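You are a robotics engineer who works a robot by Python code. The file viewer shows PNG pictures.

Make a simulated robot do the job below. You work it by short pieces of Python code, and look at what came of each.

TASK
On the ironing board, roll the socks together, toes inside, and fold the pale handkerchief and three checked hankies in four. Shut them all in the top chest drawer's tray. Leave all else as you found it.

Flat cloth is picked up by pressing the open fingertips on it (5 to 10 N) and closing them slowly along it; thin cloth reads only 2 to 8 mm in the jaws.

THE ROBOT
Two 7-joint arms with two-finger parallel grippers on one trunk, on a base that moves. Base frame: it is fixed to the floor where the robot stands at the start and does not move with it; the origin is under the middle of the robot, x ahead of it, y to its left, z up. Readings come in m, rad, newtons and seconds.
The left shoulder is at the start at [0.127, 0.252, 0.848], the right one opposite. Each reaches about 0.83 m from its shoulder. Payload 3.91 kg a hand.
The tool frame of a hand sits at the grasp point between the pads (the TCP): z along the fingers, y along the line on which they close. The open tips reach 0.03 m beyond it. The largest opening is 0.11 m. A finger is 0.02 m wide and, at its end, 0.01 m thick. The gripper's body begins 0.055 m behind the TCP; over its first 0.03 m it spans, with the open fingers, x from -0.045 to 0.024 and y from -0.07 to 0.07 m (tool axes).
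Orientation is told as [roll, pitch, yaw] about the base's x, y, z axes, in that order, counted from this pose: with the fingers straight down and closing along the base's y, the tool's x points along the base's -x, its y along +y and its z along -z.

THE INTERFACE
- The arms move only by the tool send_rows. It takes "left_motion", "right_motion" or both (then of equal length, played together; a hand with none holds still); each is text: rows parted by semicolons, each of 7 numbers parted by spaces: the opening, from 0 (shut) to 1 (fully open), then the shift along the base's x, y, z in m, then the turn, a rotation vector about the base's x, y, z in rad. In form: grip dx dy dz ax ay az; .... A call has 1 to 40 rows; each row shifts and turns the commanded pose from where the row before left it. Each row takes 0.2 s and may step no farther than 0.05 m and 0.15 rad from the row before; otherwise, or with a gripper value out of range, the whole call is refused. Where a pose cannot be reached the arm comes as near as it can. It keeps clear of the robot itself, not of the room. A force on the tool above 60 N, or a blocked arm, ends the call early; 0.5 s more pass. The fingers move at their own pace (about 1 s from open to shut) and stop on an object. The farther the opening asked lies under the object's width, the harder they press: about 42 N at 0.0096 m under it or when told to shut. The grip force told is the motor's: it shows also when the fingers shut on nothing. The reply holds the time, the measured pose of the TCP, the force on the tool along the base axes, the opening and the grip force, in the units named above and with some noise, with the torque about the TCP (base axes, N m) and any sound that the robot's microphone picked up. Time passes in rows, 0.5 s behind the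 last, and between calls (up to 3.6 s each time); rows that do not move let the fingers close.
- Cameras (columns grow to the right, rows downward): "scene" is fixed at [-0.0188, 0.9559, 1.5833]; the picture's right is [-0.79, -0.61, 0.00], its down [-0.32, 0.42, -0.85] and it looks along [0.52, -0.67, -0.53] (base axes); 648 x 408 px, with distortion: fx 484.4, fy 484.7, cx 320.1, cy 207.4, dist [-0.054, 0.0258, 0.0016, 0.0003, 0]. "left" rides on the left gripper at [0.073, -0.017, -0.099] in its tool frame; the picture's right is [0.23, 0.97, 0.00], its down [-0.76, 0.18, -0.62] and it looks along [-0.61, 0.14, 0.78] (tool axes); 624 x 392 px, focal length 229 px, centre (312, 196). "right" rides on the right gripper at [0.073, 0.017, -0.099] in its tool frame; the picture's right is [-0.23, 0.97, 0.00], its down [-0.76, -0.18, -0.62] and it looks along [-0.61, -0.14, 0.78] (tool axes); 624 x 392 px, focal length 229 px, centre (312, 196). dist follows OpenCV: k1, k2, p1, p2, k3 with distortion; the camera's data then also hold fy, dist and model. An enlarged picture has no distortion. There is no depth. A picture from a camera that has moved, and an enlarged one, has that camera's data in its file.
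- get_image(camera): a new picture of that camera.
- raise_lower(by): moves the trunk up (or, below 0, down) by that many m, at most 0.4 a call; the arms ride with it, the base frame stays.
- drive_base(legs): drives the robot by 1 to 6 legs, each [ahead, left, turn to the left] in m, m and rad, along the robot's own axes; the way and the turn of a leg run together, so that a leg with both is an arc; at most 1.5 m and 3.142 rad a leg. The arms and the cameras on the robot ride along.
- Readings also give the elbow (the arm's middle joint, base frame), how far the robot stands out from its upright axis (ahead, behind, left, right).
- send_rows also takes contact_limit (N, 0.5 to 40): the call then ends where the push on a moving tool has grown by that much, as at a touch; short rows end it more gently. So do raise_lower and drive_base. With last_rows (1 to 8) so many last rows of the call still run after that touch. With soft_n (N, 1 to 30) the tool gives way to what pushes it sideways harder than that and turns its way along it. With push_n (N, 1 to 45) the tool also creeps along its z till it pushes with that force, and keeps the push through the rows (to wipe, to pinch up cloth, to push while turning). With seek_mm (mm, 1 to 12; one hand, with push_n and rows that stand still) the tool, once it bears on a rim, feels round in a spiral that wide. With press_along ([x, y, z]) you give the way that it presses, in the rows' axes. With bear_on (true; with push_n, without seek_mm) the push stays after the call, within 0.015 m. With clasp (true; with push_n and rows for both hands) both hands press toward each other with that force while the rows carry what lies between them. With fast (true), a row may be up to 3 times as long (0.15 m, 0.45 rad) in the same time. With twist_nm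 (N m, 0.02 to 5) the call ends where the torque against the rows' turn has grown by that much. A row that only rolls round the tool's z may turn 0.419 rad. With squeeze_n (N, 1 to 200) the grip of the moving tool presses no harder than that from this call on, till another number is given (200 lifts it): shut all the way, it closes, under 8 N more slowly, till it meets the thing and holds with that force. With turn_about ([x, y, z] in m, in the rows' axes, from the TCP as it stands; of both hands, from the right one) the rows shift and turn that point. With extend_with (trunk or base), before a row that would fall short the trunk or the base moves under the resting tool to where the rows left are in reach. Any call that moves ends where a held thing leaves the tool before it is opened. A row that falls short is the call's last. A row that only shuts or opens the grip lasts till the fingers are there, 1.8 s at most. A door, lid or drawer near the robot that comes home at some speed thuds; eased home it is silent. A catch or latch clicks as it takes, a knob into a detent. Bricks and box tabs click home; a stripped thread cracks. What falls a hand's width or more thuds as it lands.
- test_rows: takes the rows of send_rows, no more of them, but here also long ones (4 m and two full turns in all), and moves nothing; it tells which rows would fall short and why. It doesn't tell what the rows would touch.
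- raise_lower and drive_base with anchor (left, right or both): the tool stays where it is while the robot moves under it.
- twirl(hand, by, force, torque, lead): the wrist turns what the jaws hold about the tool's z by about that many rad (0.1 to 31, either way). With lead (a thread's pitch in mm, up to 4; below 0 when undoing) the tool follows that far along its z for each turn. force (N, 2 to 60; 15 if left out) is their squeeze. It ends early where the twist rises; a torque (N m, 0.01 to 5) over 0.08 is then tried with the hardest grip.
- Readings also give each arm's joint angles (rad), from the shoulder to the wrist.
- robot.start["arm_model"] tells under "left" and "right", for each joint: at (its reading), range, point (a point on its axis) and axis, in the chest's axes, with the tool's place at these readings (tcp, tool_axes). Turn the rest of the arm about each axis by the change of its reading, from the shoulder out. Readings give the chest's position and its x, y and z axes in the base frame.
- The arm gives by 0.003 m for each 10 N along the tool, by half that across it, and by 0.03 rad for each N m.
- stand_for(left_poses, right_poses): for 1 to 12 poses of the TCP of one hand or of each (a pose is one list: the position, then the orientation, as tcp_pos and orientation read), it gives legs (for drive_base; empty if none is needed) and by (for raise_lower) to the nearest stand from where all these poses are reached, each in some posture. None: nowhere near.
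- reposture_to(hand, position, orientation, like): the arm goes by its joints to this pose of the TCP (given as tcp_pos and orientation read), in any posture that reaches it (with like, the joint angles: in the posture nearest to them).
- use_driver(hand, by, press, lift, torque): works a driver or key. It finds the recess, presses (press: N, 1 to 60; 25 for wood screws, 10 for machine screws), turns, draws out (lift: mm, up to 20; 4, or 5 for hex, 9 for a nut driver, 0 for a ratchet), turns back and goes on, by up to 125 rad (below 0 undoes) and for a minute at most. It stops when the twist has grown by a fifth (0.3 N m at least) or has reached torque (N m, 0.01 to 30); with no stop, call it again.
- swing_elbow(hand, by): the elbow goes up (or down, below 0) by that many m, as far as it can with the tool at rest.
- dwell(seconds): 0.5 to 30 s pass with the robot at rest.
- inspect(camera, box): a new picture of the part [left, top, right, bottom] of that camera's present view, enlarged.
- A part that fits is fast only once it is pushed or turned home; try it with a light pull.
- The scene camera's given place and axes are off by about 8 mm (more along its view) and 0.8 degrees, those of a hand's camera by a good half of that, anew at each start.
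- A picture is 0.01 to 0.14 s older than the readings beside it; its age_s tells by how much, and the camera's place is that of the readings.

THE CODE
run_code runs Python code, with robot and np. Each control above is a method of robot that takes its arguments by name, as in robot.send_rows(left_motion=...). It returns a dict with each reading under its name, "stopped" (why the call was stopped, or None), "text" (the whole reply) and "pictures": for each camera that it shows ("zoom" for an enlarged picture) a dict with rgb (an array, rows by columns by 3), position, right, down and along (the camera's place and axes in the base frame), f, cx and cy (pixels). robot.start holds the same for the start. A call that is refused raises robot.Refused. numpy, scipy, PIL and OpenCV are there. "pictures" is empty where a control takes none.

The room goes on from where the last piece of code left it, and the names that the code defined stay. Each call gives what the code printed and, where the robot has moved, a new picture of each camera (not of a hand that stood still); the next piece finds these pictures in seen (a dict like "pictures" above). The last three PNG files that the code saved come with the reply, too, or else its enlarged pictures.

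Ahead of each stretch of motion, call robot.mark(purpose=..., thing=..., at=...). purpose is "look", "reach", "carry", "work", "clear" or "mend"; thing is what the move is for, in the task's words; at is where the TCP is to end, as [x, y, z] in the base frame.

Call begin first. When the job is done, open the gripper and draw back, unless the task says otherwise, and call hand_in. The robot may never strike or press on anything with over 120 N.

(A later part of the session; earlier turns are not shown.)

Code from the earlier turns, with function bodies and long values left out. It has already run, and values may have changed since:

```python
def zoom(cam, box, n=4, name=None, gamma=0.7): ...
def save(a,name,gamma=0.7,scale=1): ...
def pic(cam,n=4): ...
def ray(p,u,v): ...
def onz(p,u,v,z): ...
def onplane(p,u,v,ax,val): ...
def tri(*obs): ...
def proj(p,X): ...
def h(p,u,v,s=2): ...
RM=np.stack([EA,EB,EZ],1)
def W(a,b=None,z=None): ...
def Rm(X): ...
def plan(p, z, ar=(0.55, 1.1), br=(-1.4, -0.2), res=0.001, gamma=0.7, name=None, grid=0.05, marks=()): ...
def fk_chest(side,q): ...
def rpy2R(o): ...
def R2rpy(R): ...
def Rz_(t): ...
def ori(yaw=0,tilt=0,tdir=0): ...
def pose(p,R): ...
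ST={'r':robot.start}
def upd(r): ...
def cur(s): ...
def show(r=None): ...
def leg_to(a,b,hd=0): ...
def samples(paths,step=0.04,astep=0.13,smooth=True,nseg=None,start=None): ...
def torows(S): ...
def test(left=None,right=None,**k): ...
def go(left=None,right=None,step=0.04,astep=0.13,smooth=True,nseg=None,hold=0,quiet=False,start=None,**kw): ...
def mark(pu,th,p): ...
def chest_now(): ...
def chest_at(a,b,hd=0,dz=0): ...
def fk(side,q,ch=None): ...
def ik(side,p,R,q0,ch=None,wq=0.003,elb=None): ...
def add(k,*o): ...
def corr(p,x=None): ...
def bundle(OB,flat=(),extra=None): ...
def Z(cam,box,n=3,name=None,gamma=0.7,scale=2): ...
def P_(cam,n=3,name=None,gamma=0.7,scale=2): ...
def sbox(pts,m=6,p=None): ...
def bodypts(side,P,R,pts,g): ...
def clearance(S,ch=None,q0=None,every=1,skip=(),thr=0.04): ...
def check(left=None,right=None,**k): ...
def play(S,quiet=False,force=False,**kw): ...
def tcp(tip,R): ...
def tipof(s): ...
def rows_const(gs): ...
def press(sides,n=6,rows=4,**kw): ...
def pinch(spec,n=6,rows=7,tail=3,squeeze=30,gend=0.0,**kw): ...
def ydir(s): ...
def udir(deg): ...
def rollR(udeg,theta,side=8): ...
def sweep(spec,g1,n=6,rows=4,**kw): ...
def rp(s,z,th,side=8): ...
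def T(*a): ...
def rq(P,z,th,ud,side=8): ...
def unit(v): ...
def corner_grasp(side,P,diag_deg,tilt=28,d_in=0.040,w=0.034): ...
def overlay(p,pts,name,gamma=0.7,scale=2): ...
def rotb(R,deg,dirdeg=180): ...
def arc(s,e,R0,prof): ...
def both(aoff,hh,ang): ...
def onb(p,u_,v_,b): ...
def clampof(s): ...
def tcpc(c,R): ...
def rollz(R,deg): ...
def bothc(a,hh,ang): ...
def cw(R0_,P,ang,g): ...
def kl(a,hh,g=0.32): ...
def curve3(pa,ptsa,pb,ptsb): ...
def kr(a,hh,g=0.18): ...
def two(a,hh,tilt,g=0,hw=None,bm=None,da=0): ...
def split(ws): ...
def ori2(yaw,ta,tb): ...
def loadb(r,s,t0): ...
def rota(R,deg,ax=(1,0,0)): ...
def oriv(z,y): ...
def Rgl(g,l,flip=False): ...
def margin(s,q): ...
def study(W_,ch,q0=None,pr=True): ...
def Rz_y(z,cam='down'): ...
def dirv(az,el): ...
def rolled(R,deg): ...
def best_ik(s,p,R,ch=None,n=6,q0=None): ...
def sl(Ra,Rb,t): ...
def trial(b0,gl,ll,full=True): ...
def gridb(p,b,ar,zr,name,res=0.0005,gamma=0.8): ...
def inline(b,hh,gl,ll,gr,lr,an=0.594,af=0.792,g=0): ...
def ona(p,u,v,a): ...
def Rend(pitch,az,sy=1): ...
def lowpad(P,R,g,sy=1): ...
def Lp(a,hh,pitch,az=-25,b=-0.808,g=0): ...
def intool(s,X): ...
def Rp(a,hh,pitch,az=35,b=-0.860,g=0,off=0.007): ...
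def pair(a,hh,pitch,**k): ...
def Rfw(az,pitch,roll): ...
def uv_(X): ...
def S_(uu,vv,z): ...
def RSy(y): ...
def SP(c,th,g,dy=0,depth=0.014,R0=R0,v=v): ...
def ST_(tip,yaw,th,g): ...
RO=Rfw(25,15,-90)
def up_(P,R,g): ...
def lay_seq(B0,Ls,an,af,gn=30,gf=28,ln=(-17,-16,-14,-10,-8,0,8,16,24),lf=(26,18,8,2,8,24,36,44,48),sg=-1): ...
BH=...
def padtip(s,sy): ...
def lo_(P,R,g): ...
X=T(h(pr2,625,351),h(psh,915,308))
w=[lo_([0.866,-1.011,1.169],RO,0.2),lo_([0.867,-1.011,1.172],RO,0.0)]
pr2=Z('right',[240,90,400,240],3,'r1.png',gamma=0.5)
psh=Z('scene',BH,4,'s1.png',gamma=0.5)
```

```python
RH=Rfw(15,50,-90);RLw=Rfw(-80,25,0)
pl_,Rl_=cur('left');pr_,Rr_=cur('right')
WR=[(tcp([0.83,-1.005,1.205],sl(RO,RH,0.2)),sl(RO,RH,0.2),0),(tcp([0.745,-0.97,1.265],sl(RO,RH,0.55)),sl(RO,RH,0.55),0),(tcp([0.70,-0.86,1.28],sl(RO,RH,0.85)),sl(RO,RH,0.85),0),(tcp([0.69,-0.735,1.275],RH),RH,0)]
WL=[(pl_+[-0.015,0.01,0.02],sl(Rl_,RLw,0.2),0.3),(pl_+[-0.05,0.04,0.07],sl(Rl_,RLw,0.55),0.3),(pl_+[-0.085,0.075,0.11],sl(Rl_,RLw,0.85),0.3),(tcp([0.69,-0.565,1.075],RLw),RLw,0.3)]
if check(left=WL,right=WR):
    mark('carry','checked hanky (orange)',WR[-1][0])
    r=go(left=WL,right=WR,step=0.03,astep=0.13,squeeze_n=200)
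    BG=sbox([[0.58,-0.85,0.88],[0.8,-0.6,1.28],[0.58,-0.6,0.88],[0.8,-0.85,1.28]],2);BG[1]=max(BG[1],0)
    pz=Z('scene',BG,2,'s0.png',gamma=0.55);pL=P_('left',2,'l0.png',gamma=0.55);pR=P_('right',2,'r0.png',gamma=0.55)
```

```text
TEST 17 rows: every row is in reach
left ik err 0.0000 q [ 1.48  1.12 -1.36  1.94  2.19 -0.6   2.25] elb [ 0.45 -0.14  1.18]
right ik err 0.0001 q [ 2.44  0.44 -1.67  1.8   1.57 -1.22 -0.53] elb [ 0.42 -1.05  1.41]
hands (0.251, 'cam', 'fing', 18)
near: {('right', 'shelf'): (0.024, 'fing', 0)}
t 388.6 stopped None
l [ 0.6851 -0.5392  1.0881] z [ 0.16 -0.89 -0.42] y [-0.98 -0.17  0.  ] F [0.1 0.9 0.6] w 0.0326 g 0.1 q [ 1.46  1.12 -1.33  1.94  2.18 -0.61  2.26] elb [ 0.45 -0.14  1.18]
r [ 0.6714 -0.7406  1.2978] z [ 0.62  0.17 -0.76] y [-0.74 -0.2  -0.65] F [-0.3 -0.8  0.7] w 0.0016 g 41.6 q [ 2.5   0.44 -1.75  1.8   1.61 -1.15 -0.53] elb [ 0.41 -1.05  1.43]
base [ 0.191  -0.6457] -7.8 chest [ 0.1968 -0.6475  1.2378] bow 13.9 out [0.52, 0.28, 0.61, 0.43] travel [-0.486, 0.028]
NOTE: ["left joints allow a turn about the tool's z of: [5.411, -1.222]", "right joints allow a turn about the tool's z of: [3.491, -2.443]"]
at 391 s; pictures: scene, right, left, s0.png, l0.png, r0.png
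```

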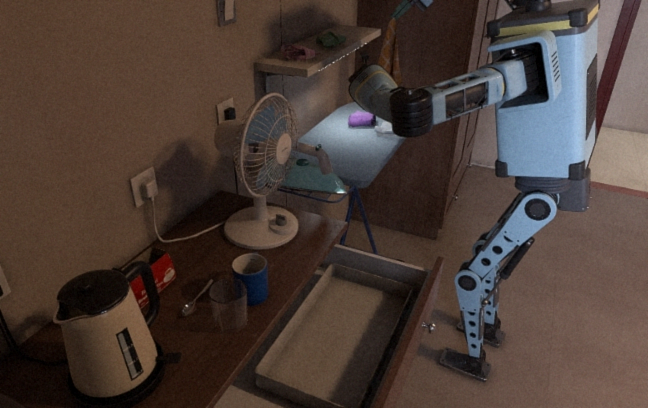

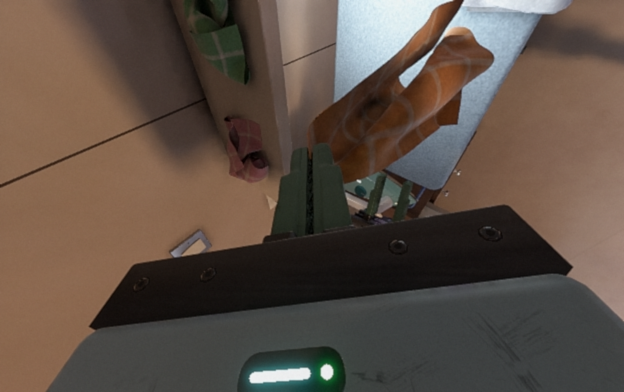

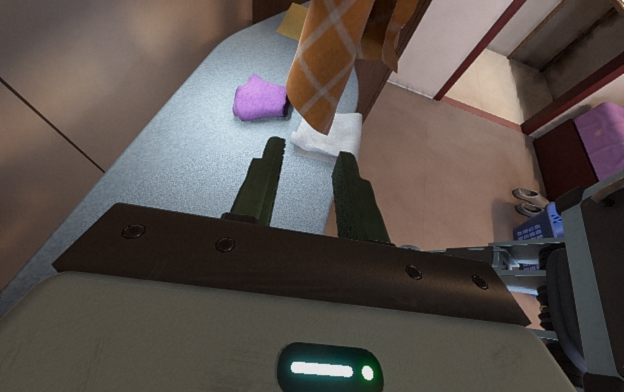

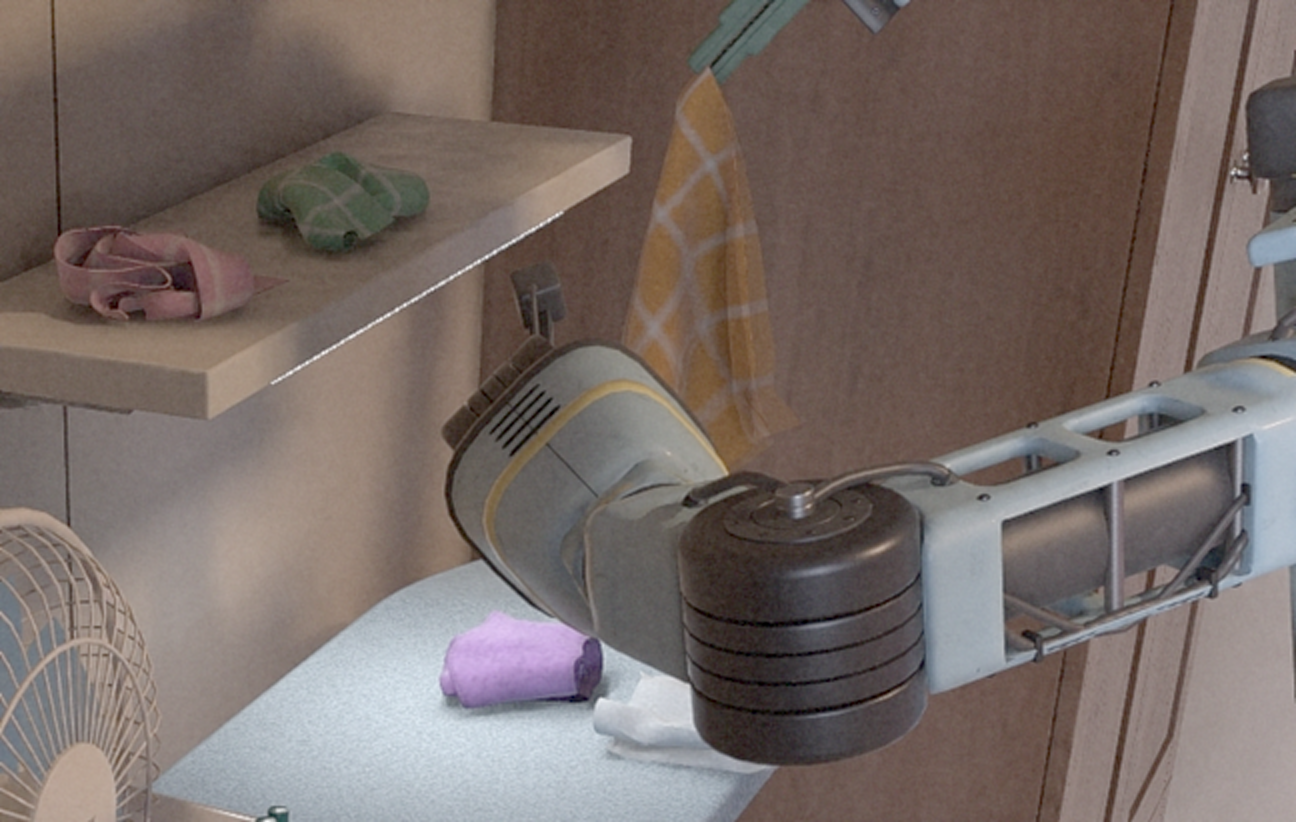

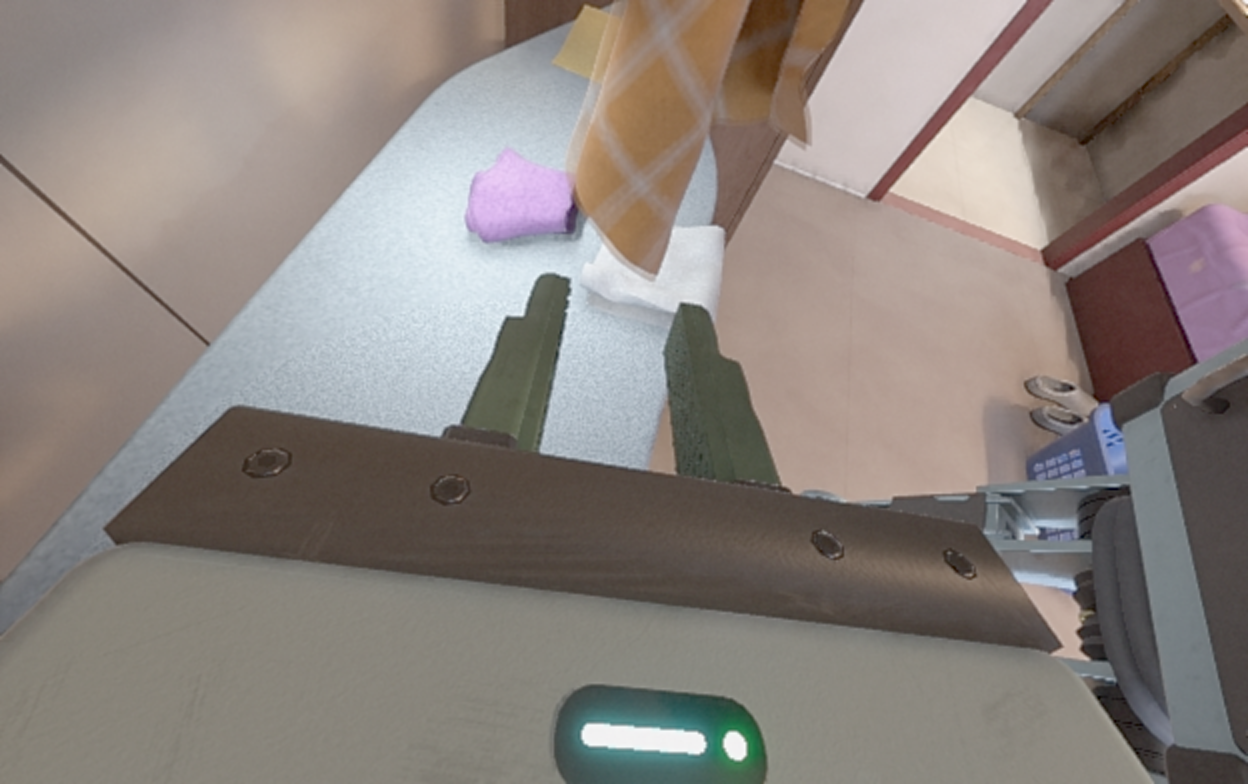

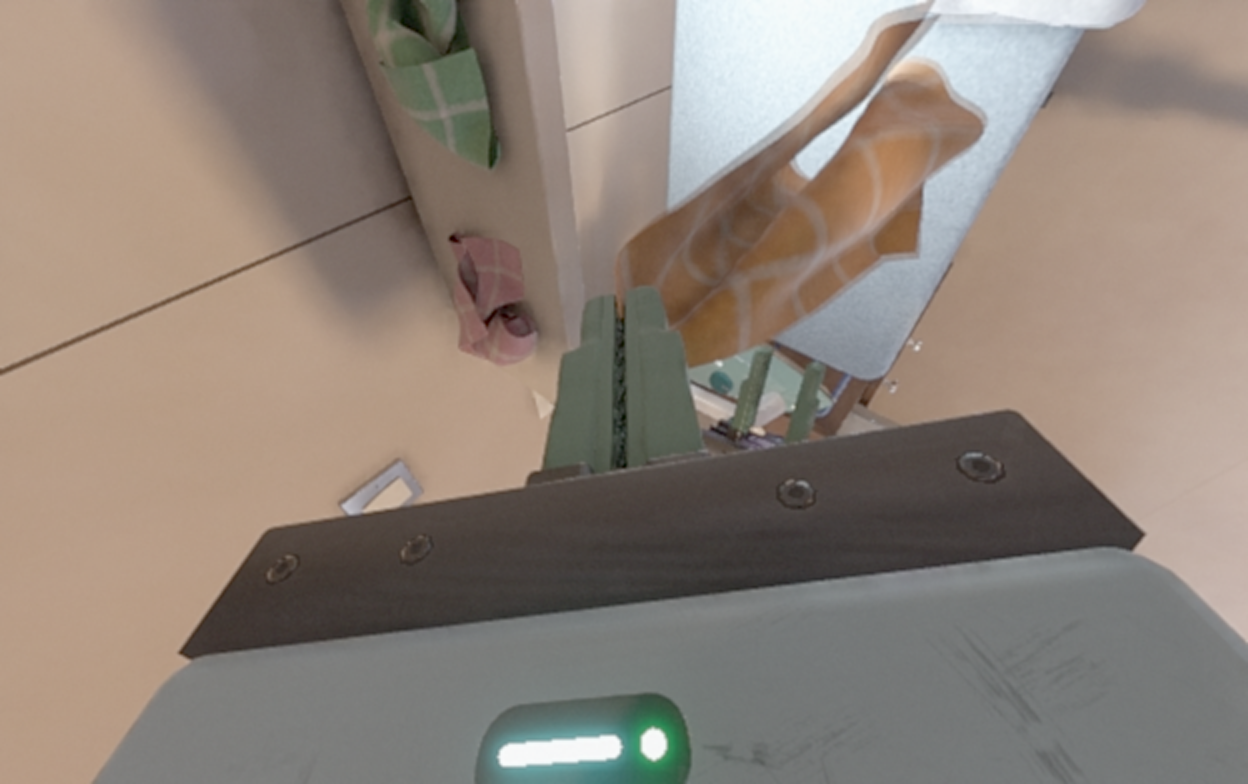

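```python
BG=sbox([[0.6,-0.8,0.98],[0.78,-0.66,1.28],[0.6,-0.66,0.98],[0.78,-0.8,1.28]],2);BG[1]=max(BG[1],0)
pz=Z('scene',BG,3,'s0.png',gamma=0.5);pL=Z('left',[230,0,470,160],2,'l0.png',gamma=0.5);pR=Z('right',[280,0,530,200],2,'r0.png',gamma=0.5)
```

```text
at 394 s; pictures: s0.png, l0.png, r0.png
```

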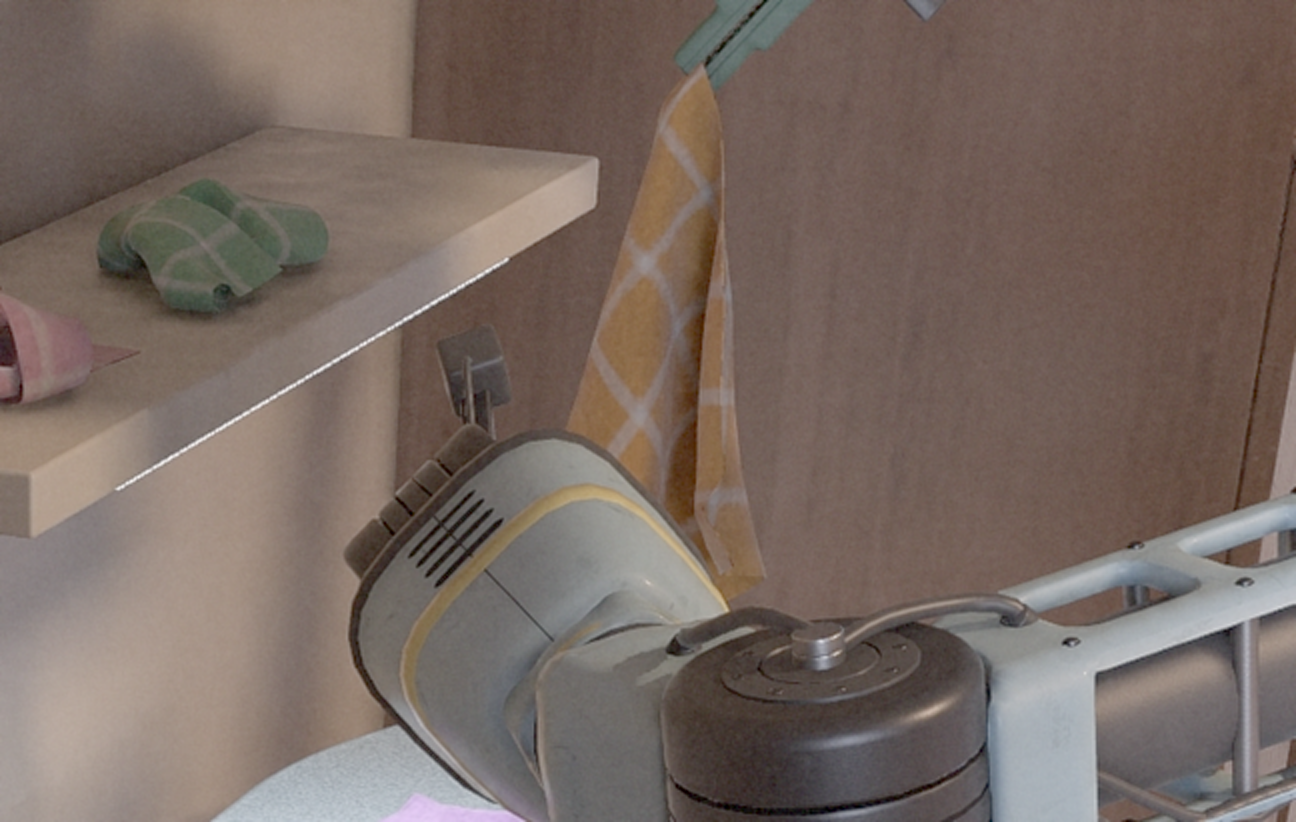

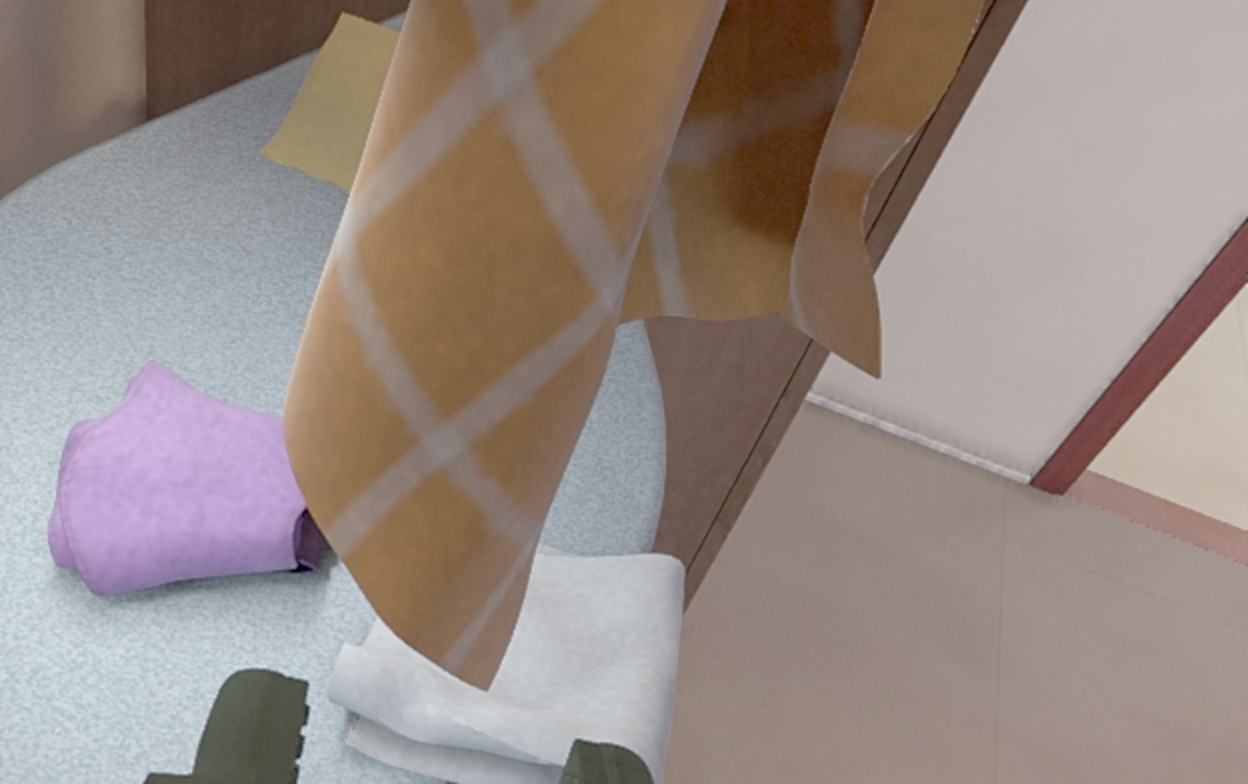

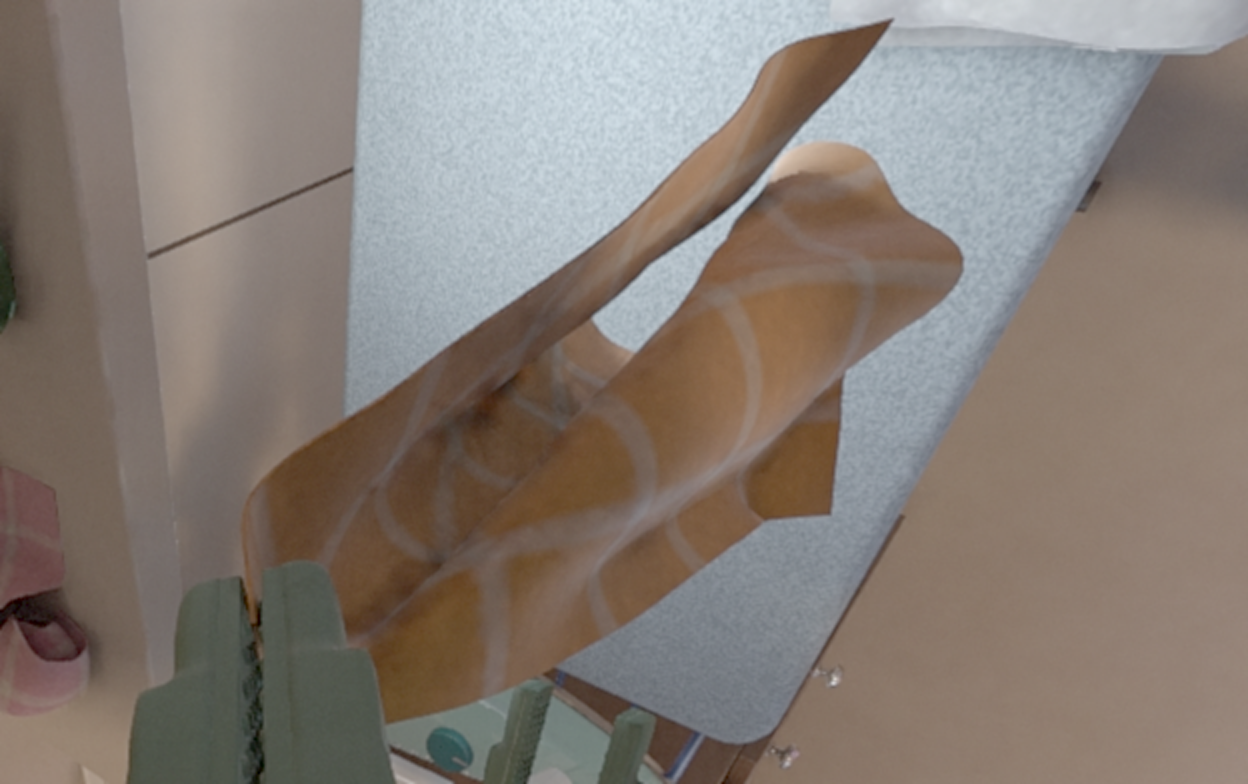

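```python
print('adj L-R',T(h(pL,879,378),h(pR,763,520)))
print('adj S-R',T(h(pz,727,576),h(pR,763,520)),'S-L',T(h(pz,727,576),h(pL,879,378)))
print('bottom',T(h(pL,488,690),h(pR,830,515)))
print('other?',T(h(pL,879,378),h(pR,890,20)), T(h(pz,766,574),h(pR,890,20)),T(h(pz,766,574),h(pR,962,265)))
print(tipof('right'))
print('top edge');curve3(pL,[(878,290),(863,215),(878,175),(925,120),(975,30)],pR,[(763,520),(700,572),(612,635),(545,672),(490,697),(385,722)])
print('side edge');curve3(pL,[(835,355),(800,330),(790,305),(760,318),(690,316),(625,322)],pR,[(763,520),(742,495),(745,465),(800,415),(850,365),(930,305),(962,265),(945,232),(900,200),(865,150),(820,143),(775,170)])
```

```text
adj L-R (array([ 0.6463, -0.6718,  1.0837]), [0.0029, 0.0029])
adj S-R (array([ 0.6425, -0.6713,  1.0774]), [0.0075, 0.0075]) S-L (array([ 0.6392, -0.6895,  1.0718]), [0.0014, 0.0014])
bottom (array([ 0.6624, -0.6407,  1.0074]), [0.025, 0.025])
other? (array([ 0.6475, -0.772 ,  1.0349]), [0.0291, 0.0291]) (array([ 0.6604, -0.785 ,  1.0461]), [0.0132, 0.0132]) (array([ 0.6344, -0.7387,  1.0586]), [0.0005, 0.0005])
[ 0.6901 -0.7355  1.2749]
top edge
(878, 290) (array([ 0.6511, -0.6724,  1.096 ]), [0.0, 0.0])
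(863, 215) (array([ 0.6619, -0.6564,  1.1124]), [0.0, 0.0])
(878, 175) (array([ 0.6625, -0.6571,  1.1173]), [0.0001, 0.0001])
(925, 120) (array([ 0.6589, -0.6654,  1.1219]), [0.0001, 0.0001])
(975, 30) (array([ 0.658 , -0.6705,  1.1311]), [0.0001, 0.0001])
side edge
(835, 355) (array([ 0.6516, -0.6738,  1.0831]), [0.0, 0.0])
(800, 330) (array([ 0.6582, -0.6792,  1.0817]), [0.0, 0.0])
(790, 305) (array([ 0.6514, -0.7462,  1.0486]), [0.0001, 0.0001])
(760, 318) (array([ 0.6564, -0.7469,  1.0431]), [0.0, 0.0])
(690, 316) (array([ 0.6711, -0.7534,  1.0336]), [0.0, 0.0])
(625, 322) (array([ 0.6856, -0.7495,  1.0286]), [0.0, 0.0])
at 394 s; pictures: none, as the robot has not moved
```

```python
pR=Z('right',[385,70,485,160],2,'r0.png',gamma=0.45);pL=Z('left',[350,0,450,90],2,'l0.png',gamma=0.45)
pz=Z('scene',sbox([[0.62,-0.72,1.05],[0.68,-0.65,1.16],[0.62,-0.65,1.05],[0.68,-0.72,1.16]],2),3,'s0.png',gamma=0.45)
print(ST['r']['time_s'])
```

```text
388.6
at 394 s; pictures: r0.png, l0.png, s0.png
```

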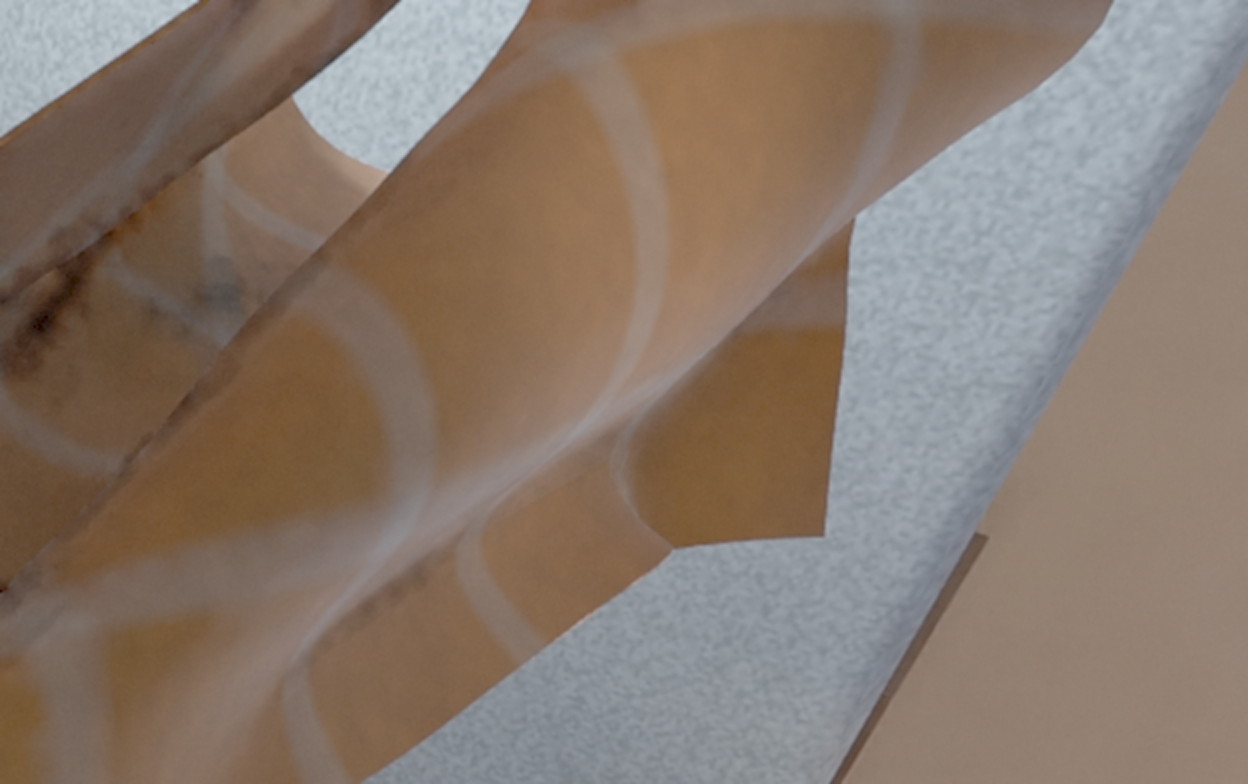

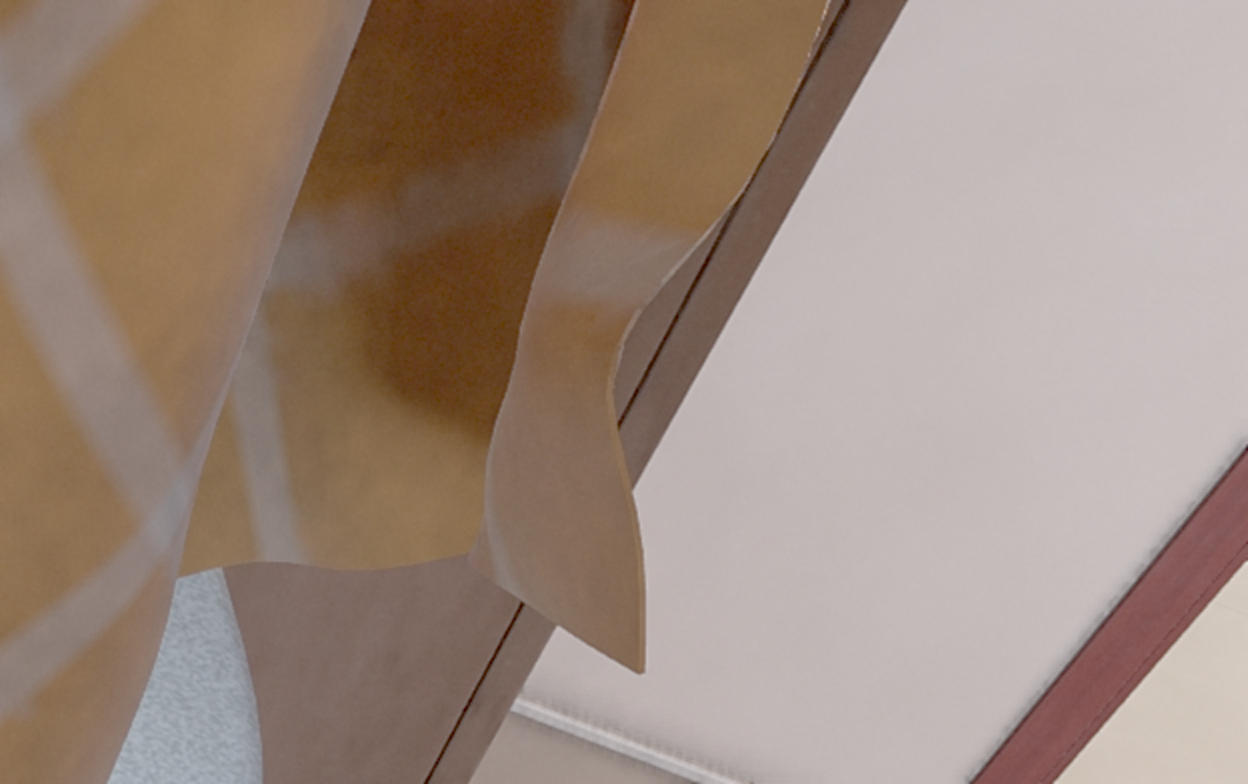

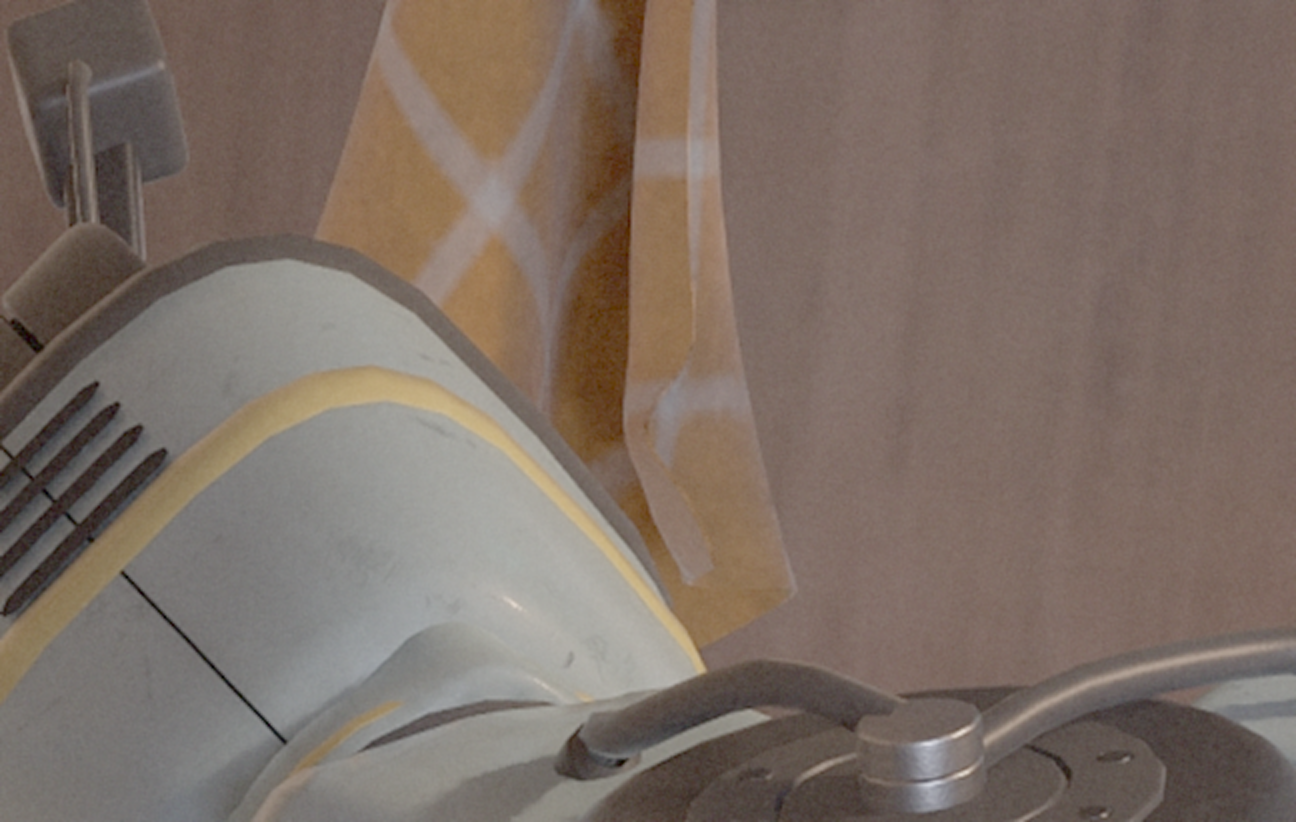

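```python
for nm,(s_,l_,r_) in dict(corner=((713,570),(642,673),(674,548)),side=((688,585),(505,590),(620,480)),top=((674,400),(665,280),(535,655))).items():
    print(nm,'SL',T(h(pz,*s_),h(pL,*l_)),'LR',T(h(pL,*l_),h(pR,*r_)),'SR',T(h(pz,*s_),h(pR,*r_)))
```

```text
corner SL (array([ 0.6384, -0.6897,  1.0736]), [0.0005, 0.0005]) LR (array([ 0.646 , -0.6716,  1.0837]), [0.0027, 0.0027]) SR (array([ 0.6414, -0.6729,  1.0805]), [0.0078, 0.0078])
side SL (array([ 0.6507, -0.7171,  1.0613]), [0.0009, 0.0009]) LR (array([ 0.6582, -0.6782,  1.0822]), [0.0004, 0.0004]) SR (array([ 0.6495, -0.6781,  1.0761]), [0.01, 0.01])
top SL (array([ 0.6535, -0.7065,  1.0997]), [0.0004, 0.0004]) LR (array([ 0.6575, -0.6701,  1.1142]), [0.0023, 0.0023]) SR (array([ 0.6495, -0.6705,  1.1119]), [0.0062, 0.0062])
at 394 s; pictures: none, as the robot has not moved
```

```python
c=np.array([0.643,-0.678,1.080]);es=np.array([0.48,-0.8,-0.36]);et=np.array([0.43,-0.25,0.87]);et=et-es*(es@et)/(es@es);es/=np.linalg.norm(es);et/=np.linalg.norm(et)
n=np.cross(es,et);z=np.cos(np.radians(15))*es-np.sin(np.radians(15))*et
RG=oriv(z,n);tg=c+0.024*es+0.018*et;print(tg,(RM.T@RG).round(2))
pl_,Rl_=cur('left')
w=[(tcp(tg-0.085*z+[0.012,0.005,-0.02],sl(Rl_,RG,0.6)),sl(Rl_,RG,0.6),0.3),(tcp(tg-0.05*z,RG),RG,0.3)]
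if check(left=w):
    mark('reach','checked hanky (orange)',tcp(tg,RG))
    r=go(left=w,step=0.03)
    pL2=Z('left',[230,20,420,200],2,'l0.png',gamma=0.45);pR2=Z('right',[365,60,505,190],2,'r0.png',gamma=0.45)
```

```text
[ 0.6615 -0.7004  1.0877] [[ 0.5  -0.79  0.36]
 [-0.38 -0.57 -0.73]
 [ 0.78  0.22 -0.58]]
TEST 5 rows: every row is in reach
left ik err 0.0040 q [ 2.68  0.49 -2.57  2.24  2.86  0.21  2.7 ] elb [ 0.48 -0.29  1.45]
right ik err 0.0000 q [ 2.5   0.44 -1.75  1.8   1.61 -1.15 -0.53] elb [ 0.41 -1.05  1.43]
hands (0.117, 'body', 'body', 6)
near: {}
Traceback (most recent call last):
  File "code206", line 9, in <module>
    r=go(left=w,step=0.03)
  File "code10", line 53, in go
    return play(S,quiet,**kw)
  File "code25", line 60, in play
    if 'every row' not in t: raise RuntimeError('not run (rows from %d): '%i+t)
                             ^^^^^^^^^^^^^^^^^^^^^^^^^^^^^^^^^^^^^^^^^^^^^^^^^^
RuntimeError: not run (rows from 0): left hand would fall short: row 6 (row 6: joint 3, 5 at its end (1 is at the shoulder); short by 0.005 m and 0.052 rad; another posture of the arm reaches the last pose; with extend_with the robot looks for a place from which the rows are in reach)
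at 394 s; pictures: scene
```

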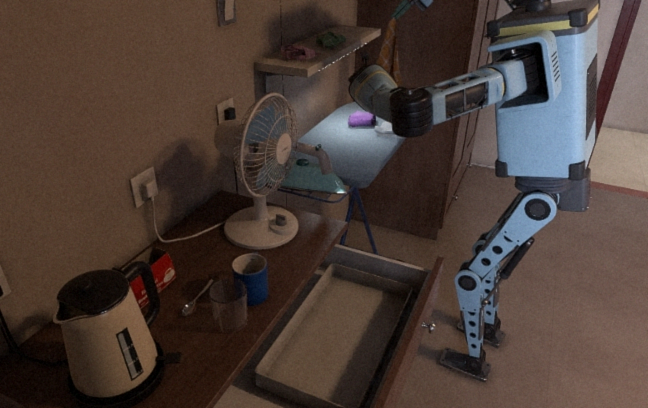

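```python
print([j['range'] for j in robot.start['arm_model']['left']['joints']] if 'joints' in robot.start['arm_model']['left'] else robot.start['arm_model']['left'].keys())
qL=np.array(ST['r']['left_joint angles'])
for dP,rz in [((0,0,0),0),((0.08,0,-0.04),0),((0.08,-0.04,-0.04),-20),((0.05,0,-0.06),-25),((0.08,0,-0.04),15)]:
    R_=rota(RG,rz,(0,0,1));print('--',dP,rz)
    for el in (0.95,1.05,1.15,1.25,1.35):
        q=qL.copy()
        for k in range(3): q,e,ea,pts=ik('left',tcp(tg+dP,R_),R_,q,None,wq=0.001,elb=el)
        print(el,round(e,4),round(ea,3),q.round(2),pts[3].round(2))
```

```text
dict_keys(['at', 'range', 'point', 'axis', 'slides', 'tcp', 'tool_axes'])
-- (0, 0, 0) 0
0.95 0.0011 0.005 [ 2.56  0.37 -2.53  2.14  2.86  0.27  2.73] [ 0.51 -0.33  1.43]
1.05 0.0009 0.004 [ 2.56  0.37 -2.53  2.14  2.86  0.27  2.73] [ 0.51 -0.33  1.43]
1.15 0.0006 0.003 [ 2.56  0.37 -2.53  2.14  2.86  0.27  2.73] [ 0.51 -0.33  1.43]
1.25 0.0004 0.002 [ 2.56  0.37 -2.53  2.14  2.86  0.28  2.73] [ 0.51 -0.33  1.43]
1.35 0.0002 0.001 [ 2.57  0.37 -2.53  2.14  2.86  0.28  2.74] [ 0.51 -0.33  1.43]
-- (0.08, 0, -0.04) 0
0.95 0.001 0.004 [ 2.3   0.43 -2.42  1.83  2.86  0.1   2.56] [ 0.55 -0.32  1.36]
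1.05 0.0007 0.003 [ 2.3   0.43 -2.43  1.83  2.86  0.1   2.56] [ 0.55 -0.32  1.36]
1.15 0.0005 0.002 [ 2.31  0.42 -2.43  1.83  2.86  0.1   2.56] [ 0.55 -0.32  1.36]
1.25 0.0003 0.001 [ 2.31  0.42 -2.43  1.83  2.86  0.1   2.56] [ 0.55 -0.32  1.36]
1.35 0.0 0.0 [ 2.31  0.42 -2.43  1.83  2.86  0.1   2.56] [ 0.55 -0.32  1.36]
-- (0.08, -0.04, -0.04) -20
0.95 0.0001 0.0 [ 0.95 -0.13 -0.15  1.54  0.83 -1.67  2.65] [ 0.48 -0.48  1.  ]
1.05 0.0 0.0 [ 1.14  0.3  -0.69  1.54  1.3  -1.23  2.89] [ 0.53 -0.36  1.05]
1.15 0.0 0.0 [ 1.51  0.52 -1.3   1.54  1.7  -0.8   2.93] [ 0.56 -0.3   1.15]
1.25 0.0 0.0 [ 1.9   0.51 -1.87  1.54  2.25 -0.46  2.69] [ 0.57 -0.3   1.25]
1.35 0.0001 0.0 [ 2.09  0.43 -2.17  1.54  2.86 -0.35  2.24] [ 0.57 -0.33  1.3 ]
-- (0.05, 0, -0.06) -25
0.95 0.0 0.0 [ 0.86 -0.07 -0.1   1.65  0.92 -1.77  2.58] [ 0.46 -0.46  0.98]
1.05 0.0 0.0 [ 1.11  0.46 -0.76  1.65  1.46 -1.19  2.81] [ 0.51 -0.31  1.05]
1.15 0.0 0.0 [ 1.49  0.65 -1.35  1.65  1.83 -0.78  2.77] [ 0.54 -0.26  1.15]
1.25 0.0 0.0 [ 1.91  0.62 -1.94  1.65  2.41 -0.47  2.45] [ 0.56 -0.27  1.25]
1.35 0.0001 0.001 [ 2.07  0.55 -2.18  1.65  2.86 -0.39  2.11] [ 0.56 -0.29  1.29]
-- (0.08, 0, -0.04) 15
0.95 0.0073 0.078 [ 2.39  0.28 -2.57  1.9   2.86  0.36  2.86] [ 0.54 -0.36  1.39]
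1.05 0.0072 0.078 [ 2.4   0.28 -2.57  1.9   2.86  0.36  2.86] [ 0.54 -0.36  1.39]
1.15 0.007 0.078 [ 2.4   0.28 -2.57  1.9   2.86  0.36  2.86] [ 0.54 -0.36  1.39]
1.25 0.0069 0.078 [ 2.4   0.28 -2.57  1.9   2.86  0.36  2.86] [ 0.54 -0.36  1.39]
1.35 0.0068 0.078 [ 2.4   0.28 -2.57  1.9   2.86  0.36  2.86] [ 0.54 -0.36  1.39]
at 394 s; pictures: none, as the robot has not moved
```

```python
tR=tipof('right');tR2=np.array([0.75,-0.735,1.235]);Rz25=Rz_(np.radians(-25))
def mv(X): return tR2+Rz25@(np.array(X)-tR)
c2=mv(c);tg2=mv(tg);z2=Rz25@z;RG2=rota(RG,-25,(0,0,1));RH2=rota(cur('right')[1],-25,(0,0,1))
print(c2,tg2)
WL=[(tcp(tg2-0.07*z2,RG2),RG2,0.3)];WR=[(tcp(tR2,RH2),RH2,0)]
if check(left=WL+[(tcp(tg2,RG2),RG2,0.3)],right=WR+WR):
    mark('reach','checked hanky (orange)',tcp(tg2,RG2))
    r=go(left=WL,right=WR,nseg=[8])
    r=upd(robot.dwell(seconds=1.5))
    pL2=Z('left',[230,0,430,180],1,'l0.png',gamma=0.45);pR2=Z('right',[365,60,505,190],1,'r0.png',gamma=0.45)
```

```text
[ 0.7316 -0.6629  1.0401] [ 0.7389 -0.691   1.0477]
TEST 6 rows: every row is in reach
left ik err 0.0000 q [ 1.65  0.65 -1.5   1.55  2.06 -0.76  2.63] elb [ 0.55 -0.26  1.19]
right ik err 0.0000 q [ 2.46  0.19 -1.88  1.56  1.51 -1.27 -0.16] elb [ 0.45 -0.97  1.43]
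hands (0.106, 'cam', 'fing', 6)
near: {}
t 395.8 stopped None
l [ 0.7368 -0.6086  1.1054] z [ 0.03 -0.81 -0.58] y [-0.96 -0.19  0.22] F [-0.   0.7  0.8] w 0.0326 g 0.0 q [ 1.68  0.79 -1.43  1.62  2.11 -0.86  2.61] elb [ 0.53 -0.22  1.2 ]
r [ 0.731  -0.7305  1.2573] z [ 0.64 -0.11 -0.76] y [-0.75  0.13 -0.65] F [-0.2 -0.1  0.9] w 0.0016 g 41.8 q [ 2.47  0.19 -1.89  1.56  1.51 -1.27 -0.15] elb [ 0.45 -0.97  1.43]
base [ 0.1911 -0.6456] -7.8 chest [ 0.1972 -0.6472  1.2373] bow 14.1 out [0.59, 0.28, 0.54, 0.36] travel [-0.486, 0.028]
NOTE: ["left joints allow a turn about the tool's z of: [5.76, -0.873]", "right joints allow a turn about the tool's z of: [3.142, -2.793]"]
at 398 s; pictures: scene, right, left, l0.png, r0.png
```

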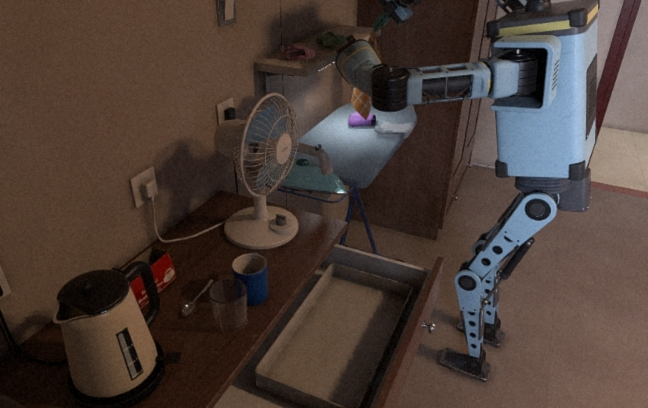

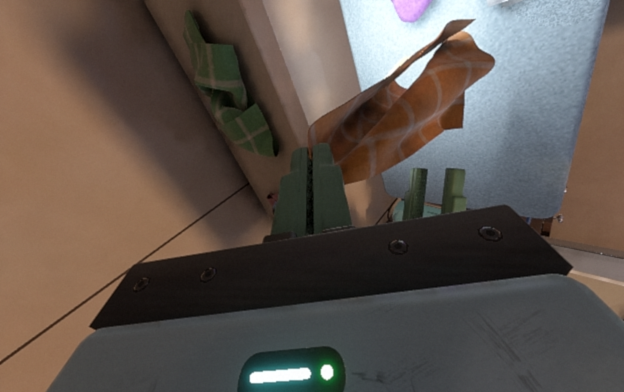

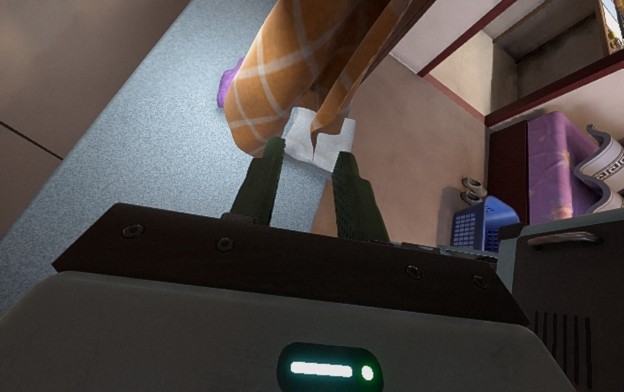

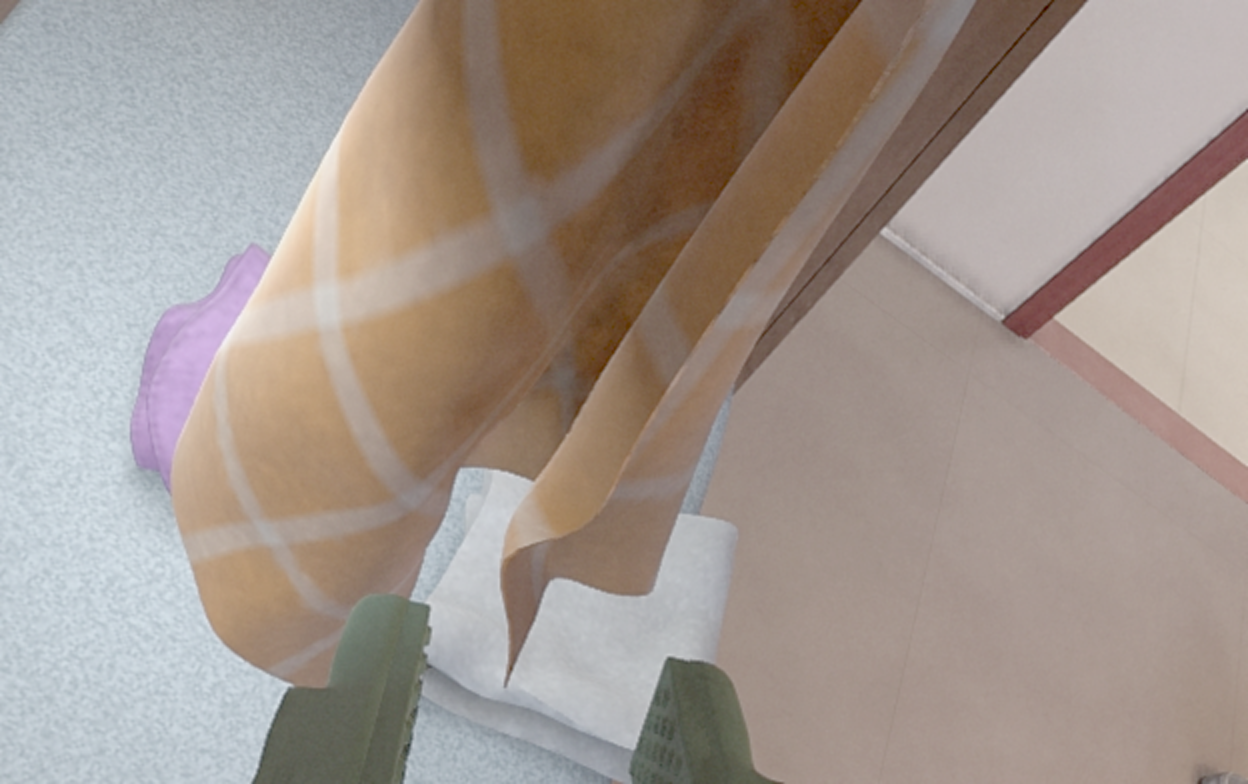

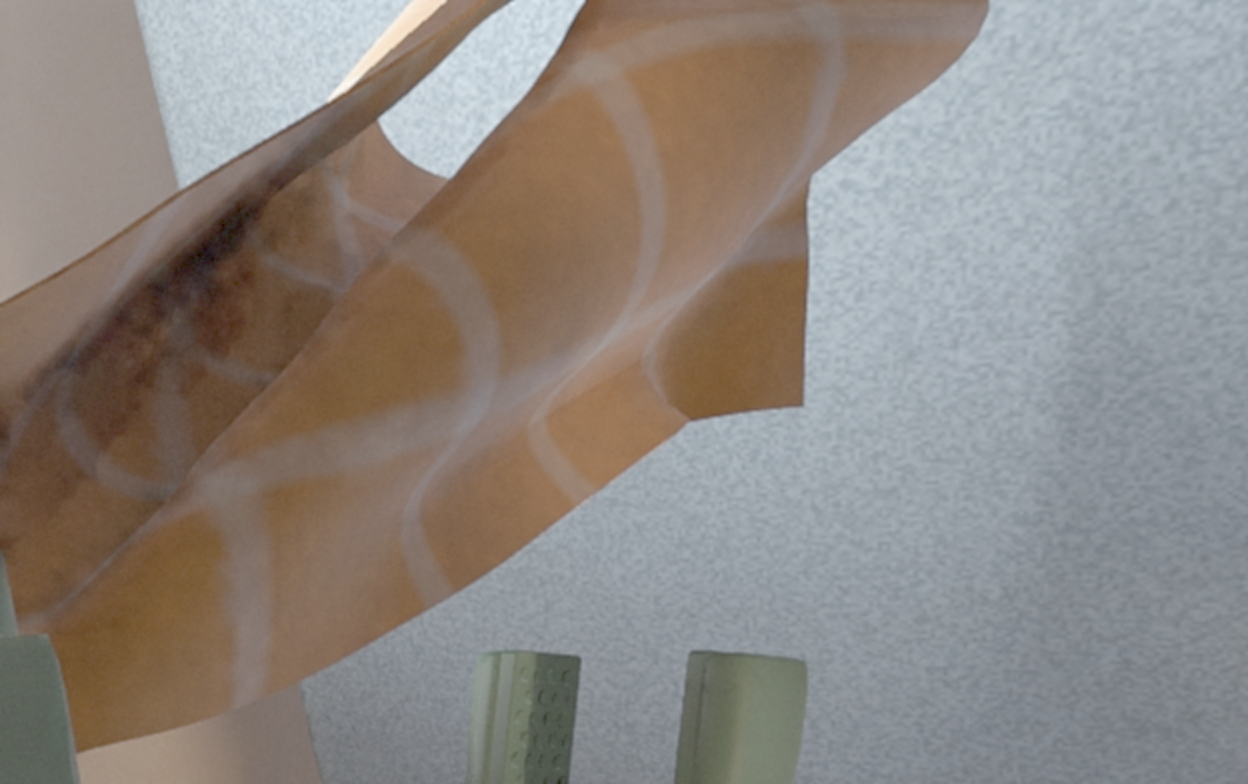

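```python
print('corner',T(h(pL2,506,687),h(pR2,803,405)),'kink',T(h(pL2,503,565),h(pR2,690,420)))
pL2=Z('left',[270,80,370,180],2,'l0.png',gamma=0.45);pR2=Z('right',[405,70,505,190],2,'r0.png',gamma=0.45)
```

```text
corner (array([ 0.7263, -0.6602,  1.0258]), [0.0072, 0.0072]) kink (array([ 0.7396, -0.6696,  1.0503]), [0.0085, 0.0085])
at 399 s; pictures: l0.png, r0.png
```

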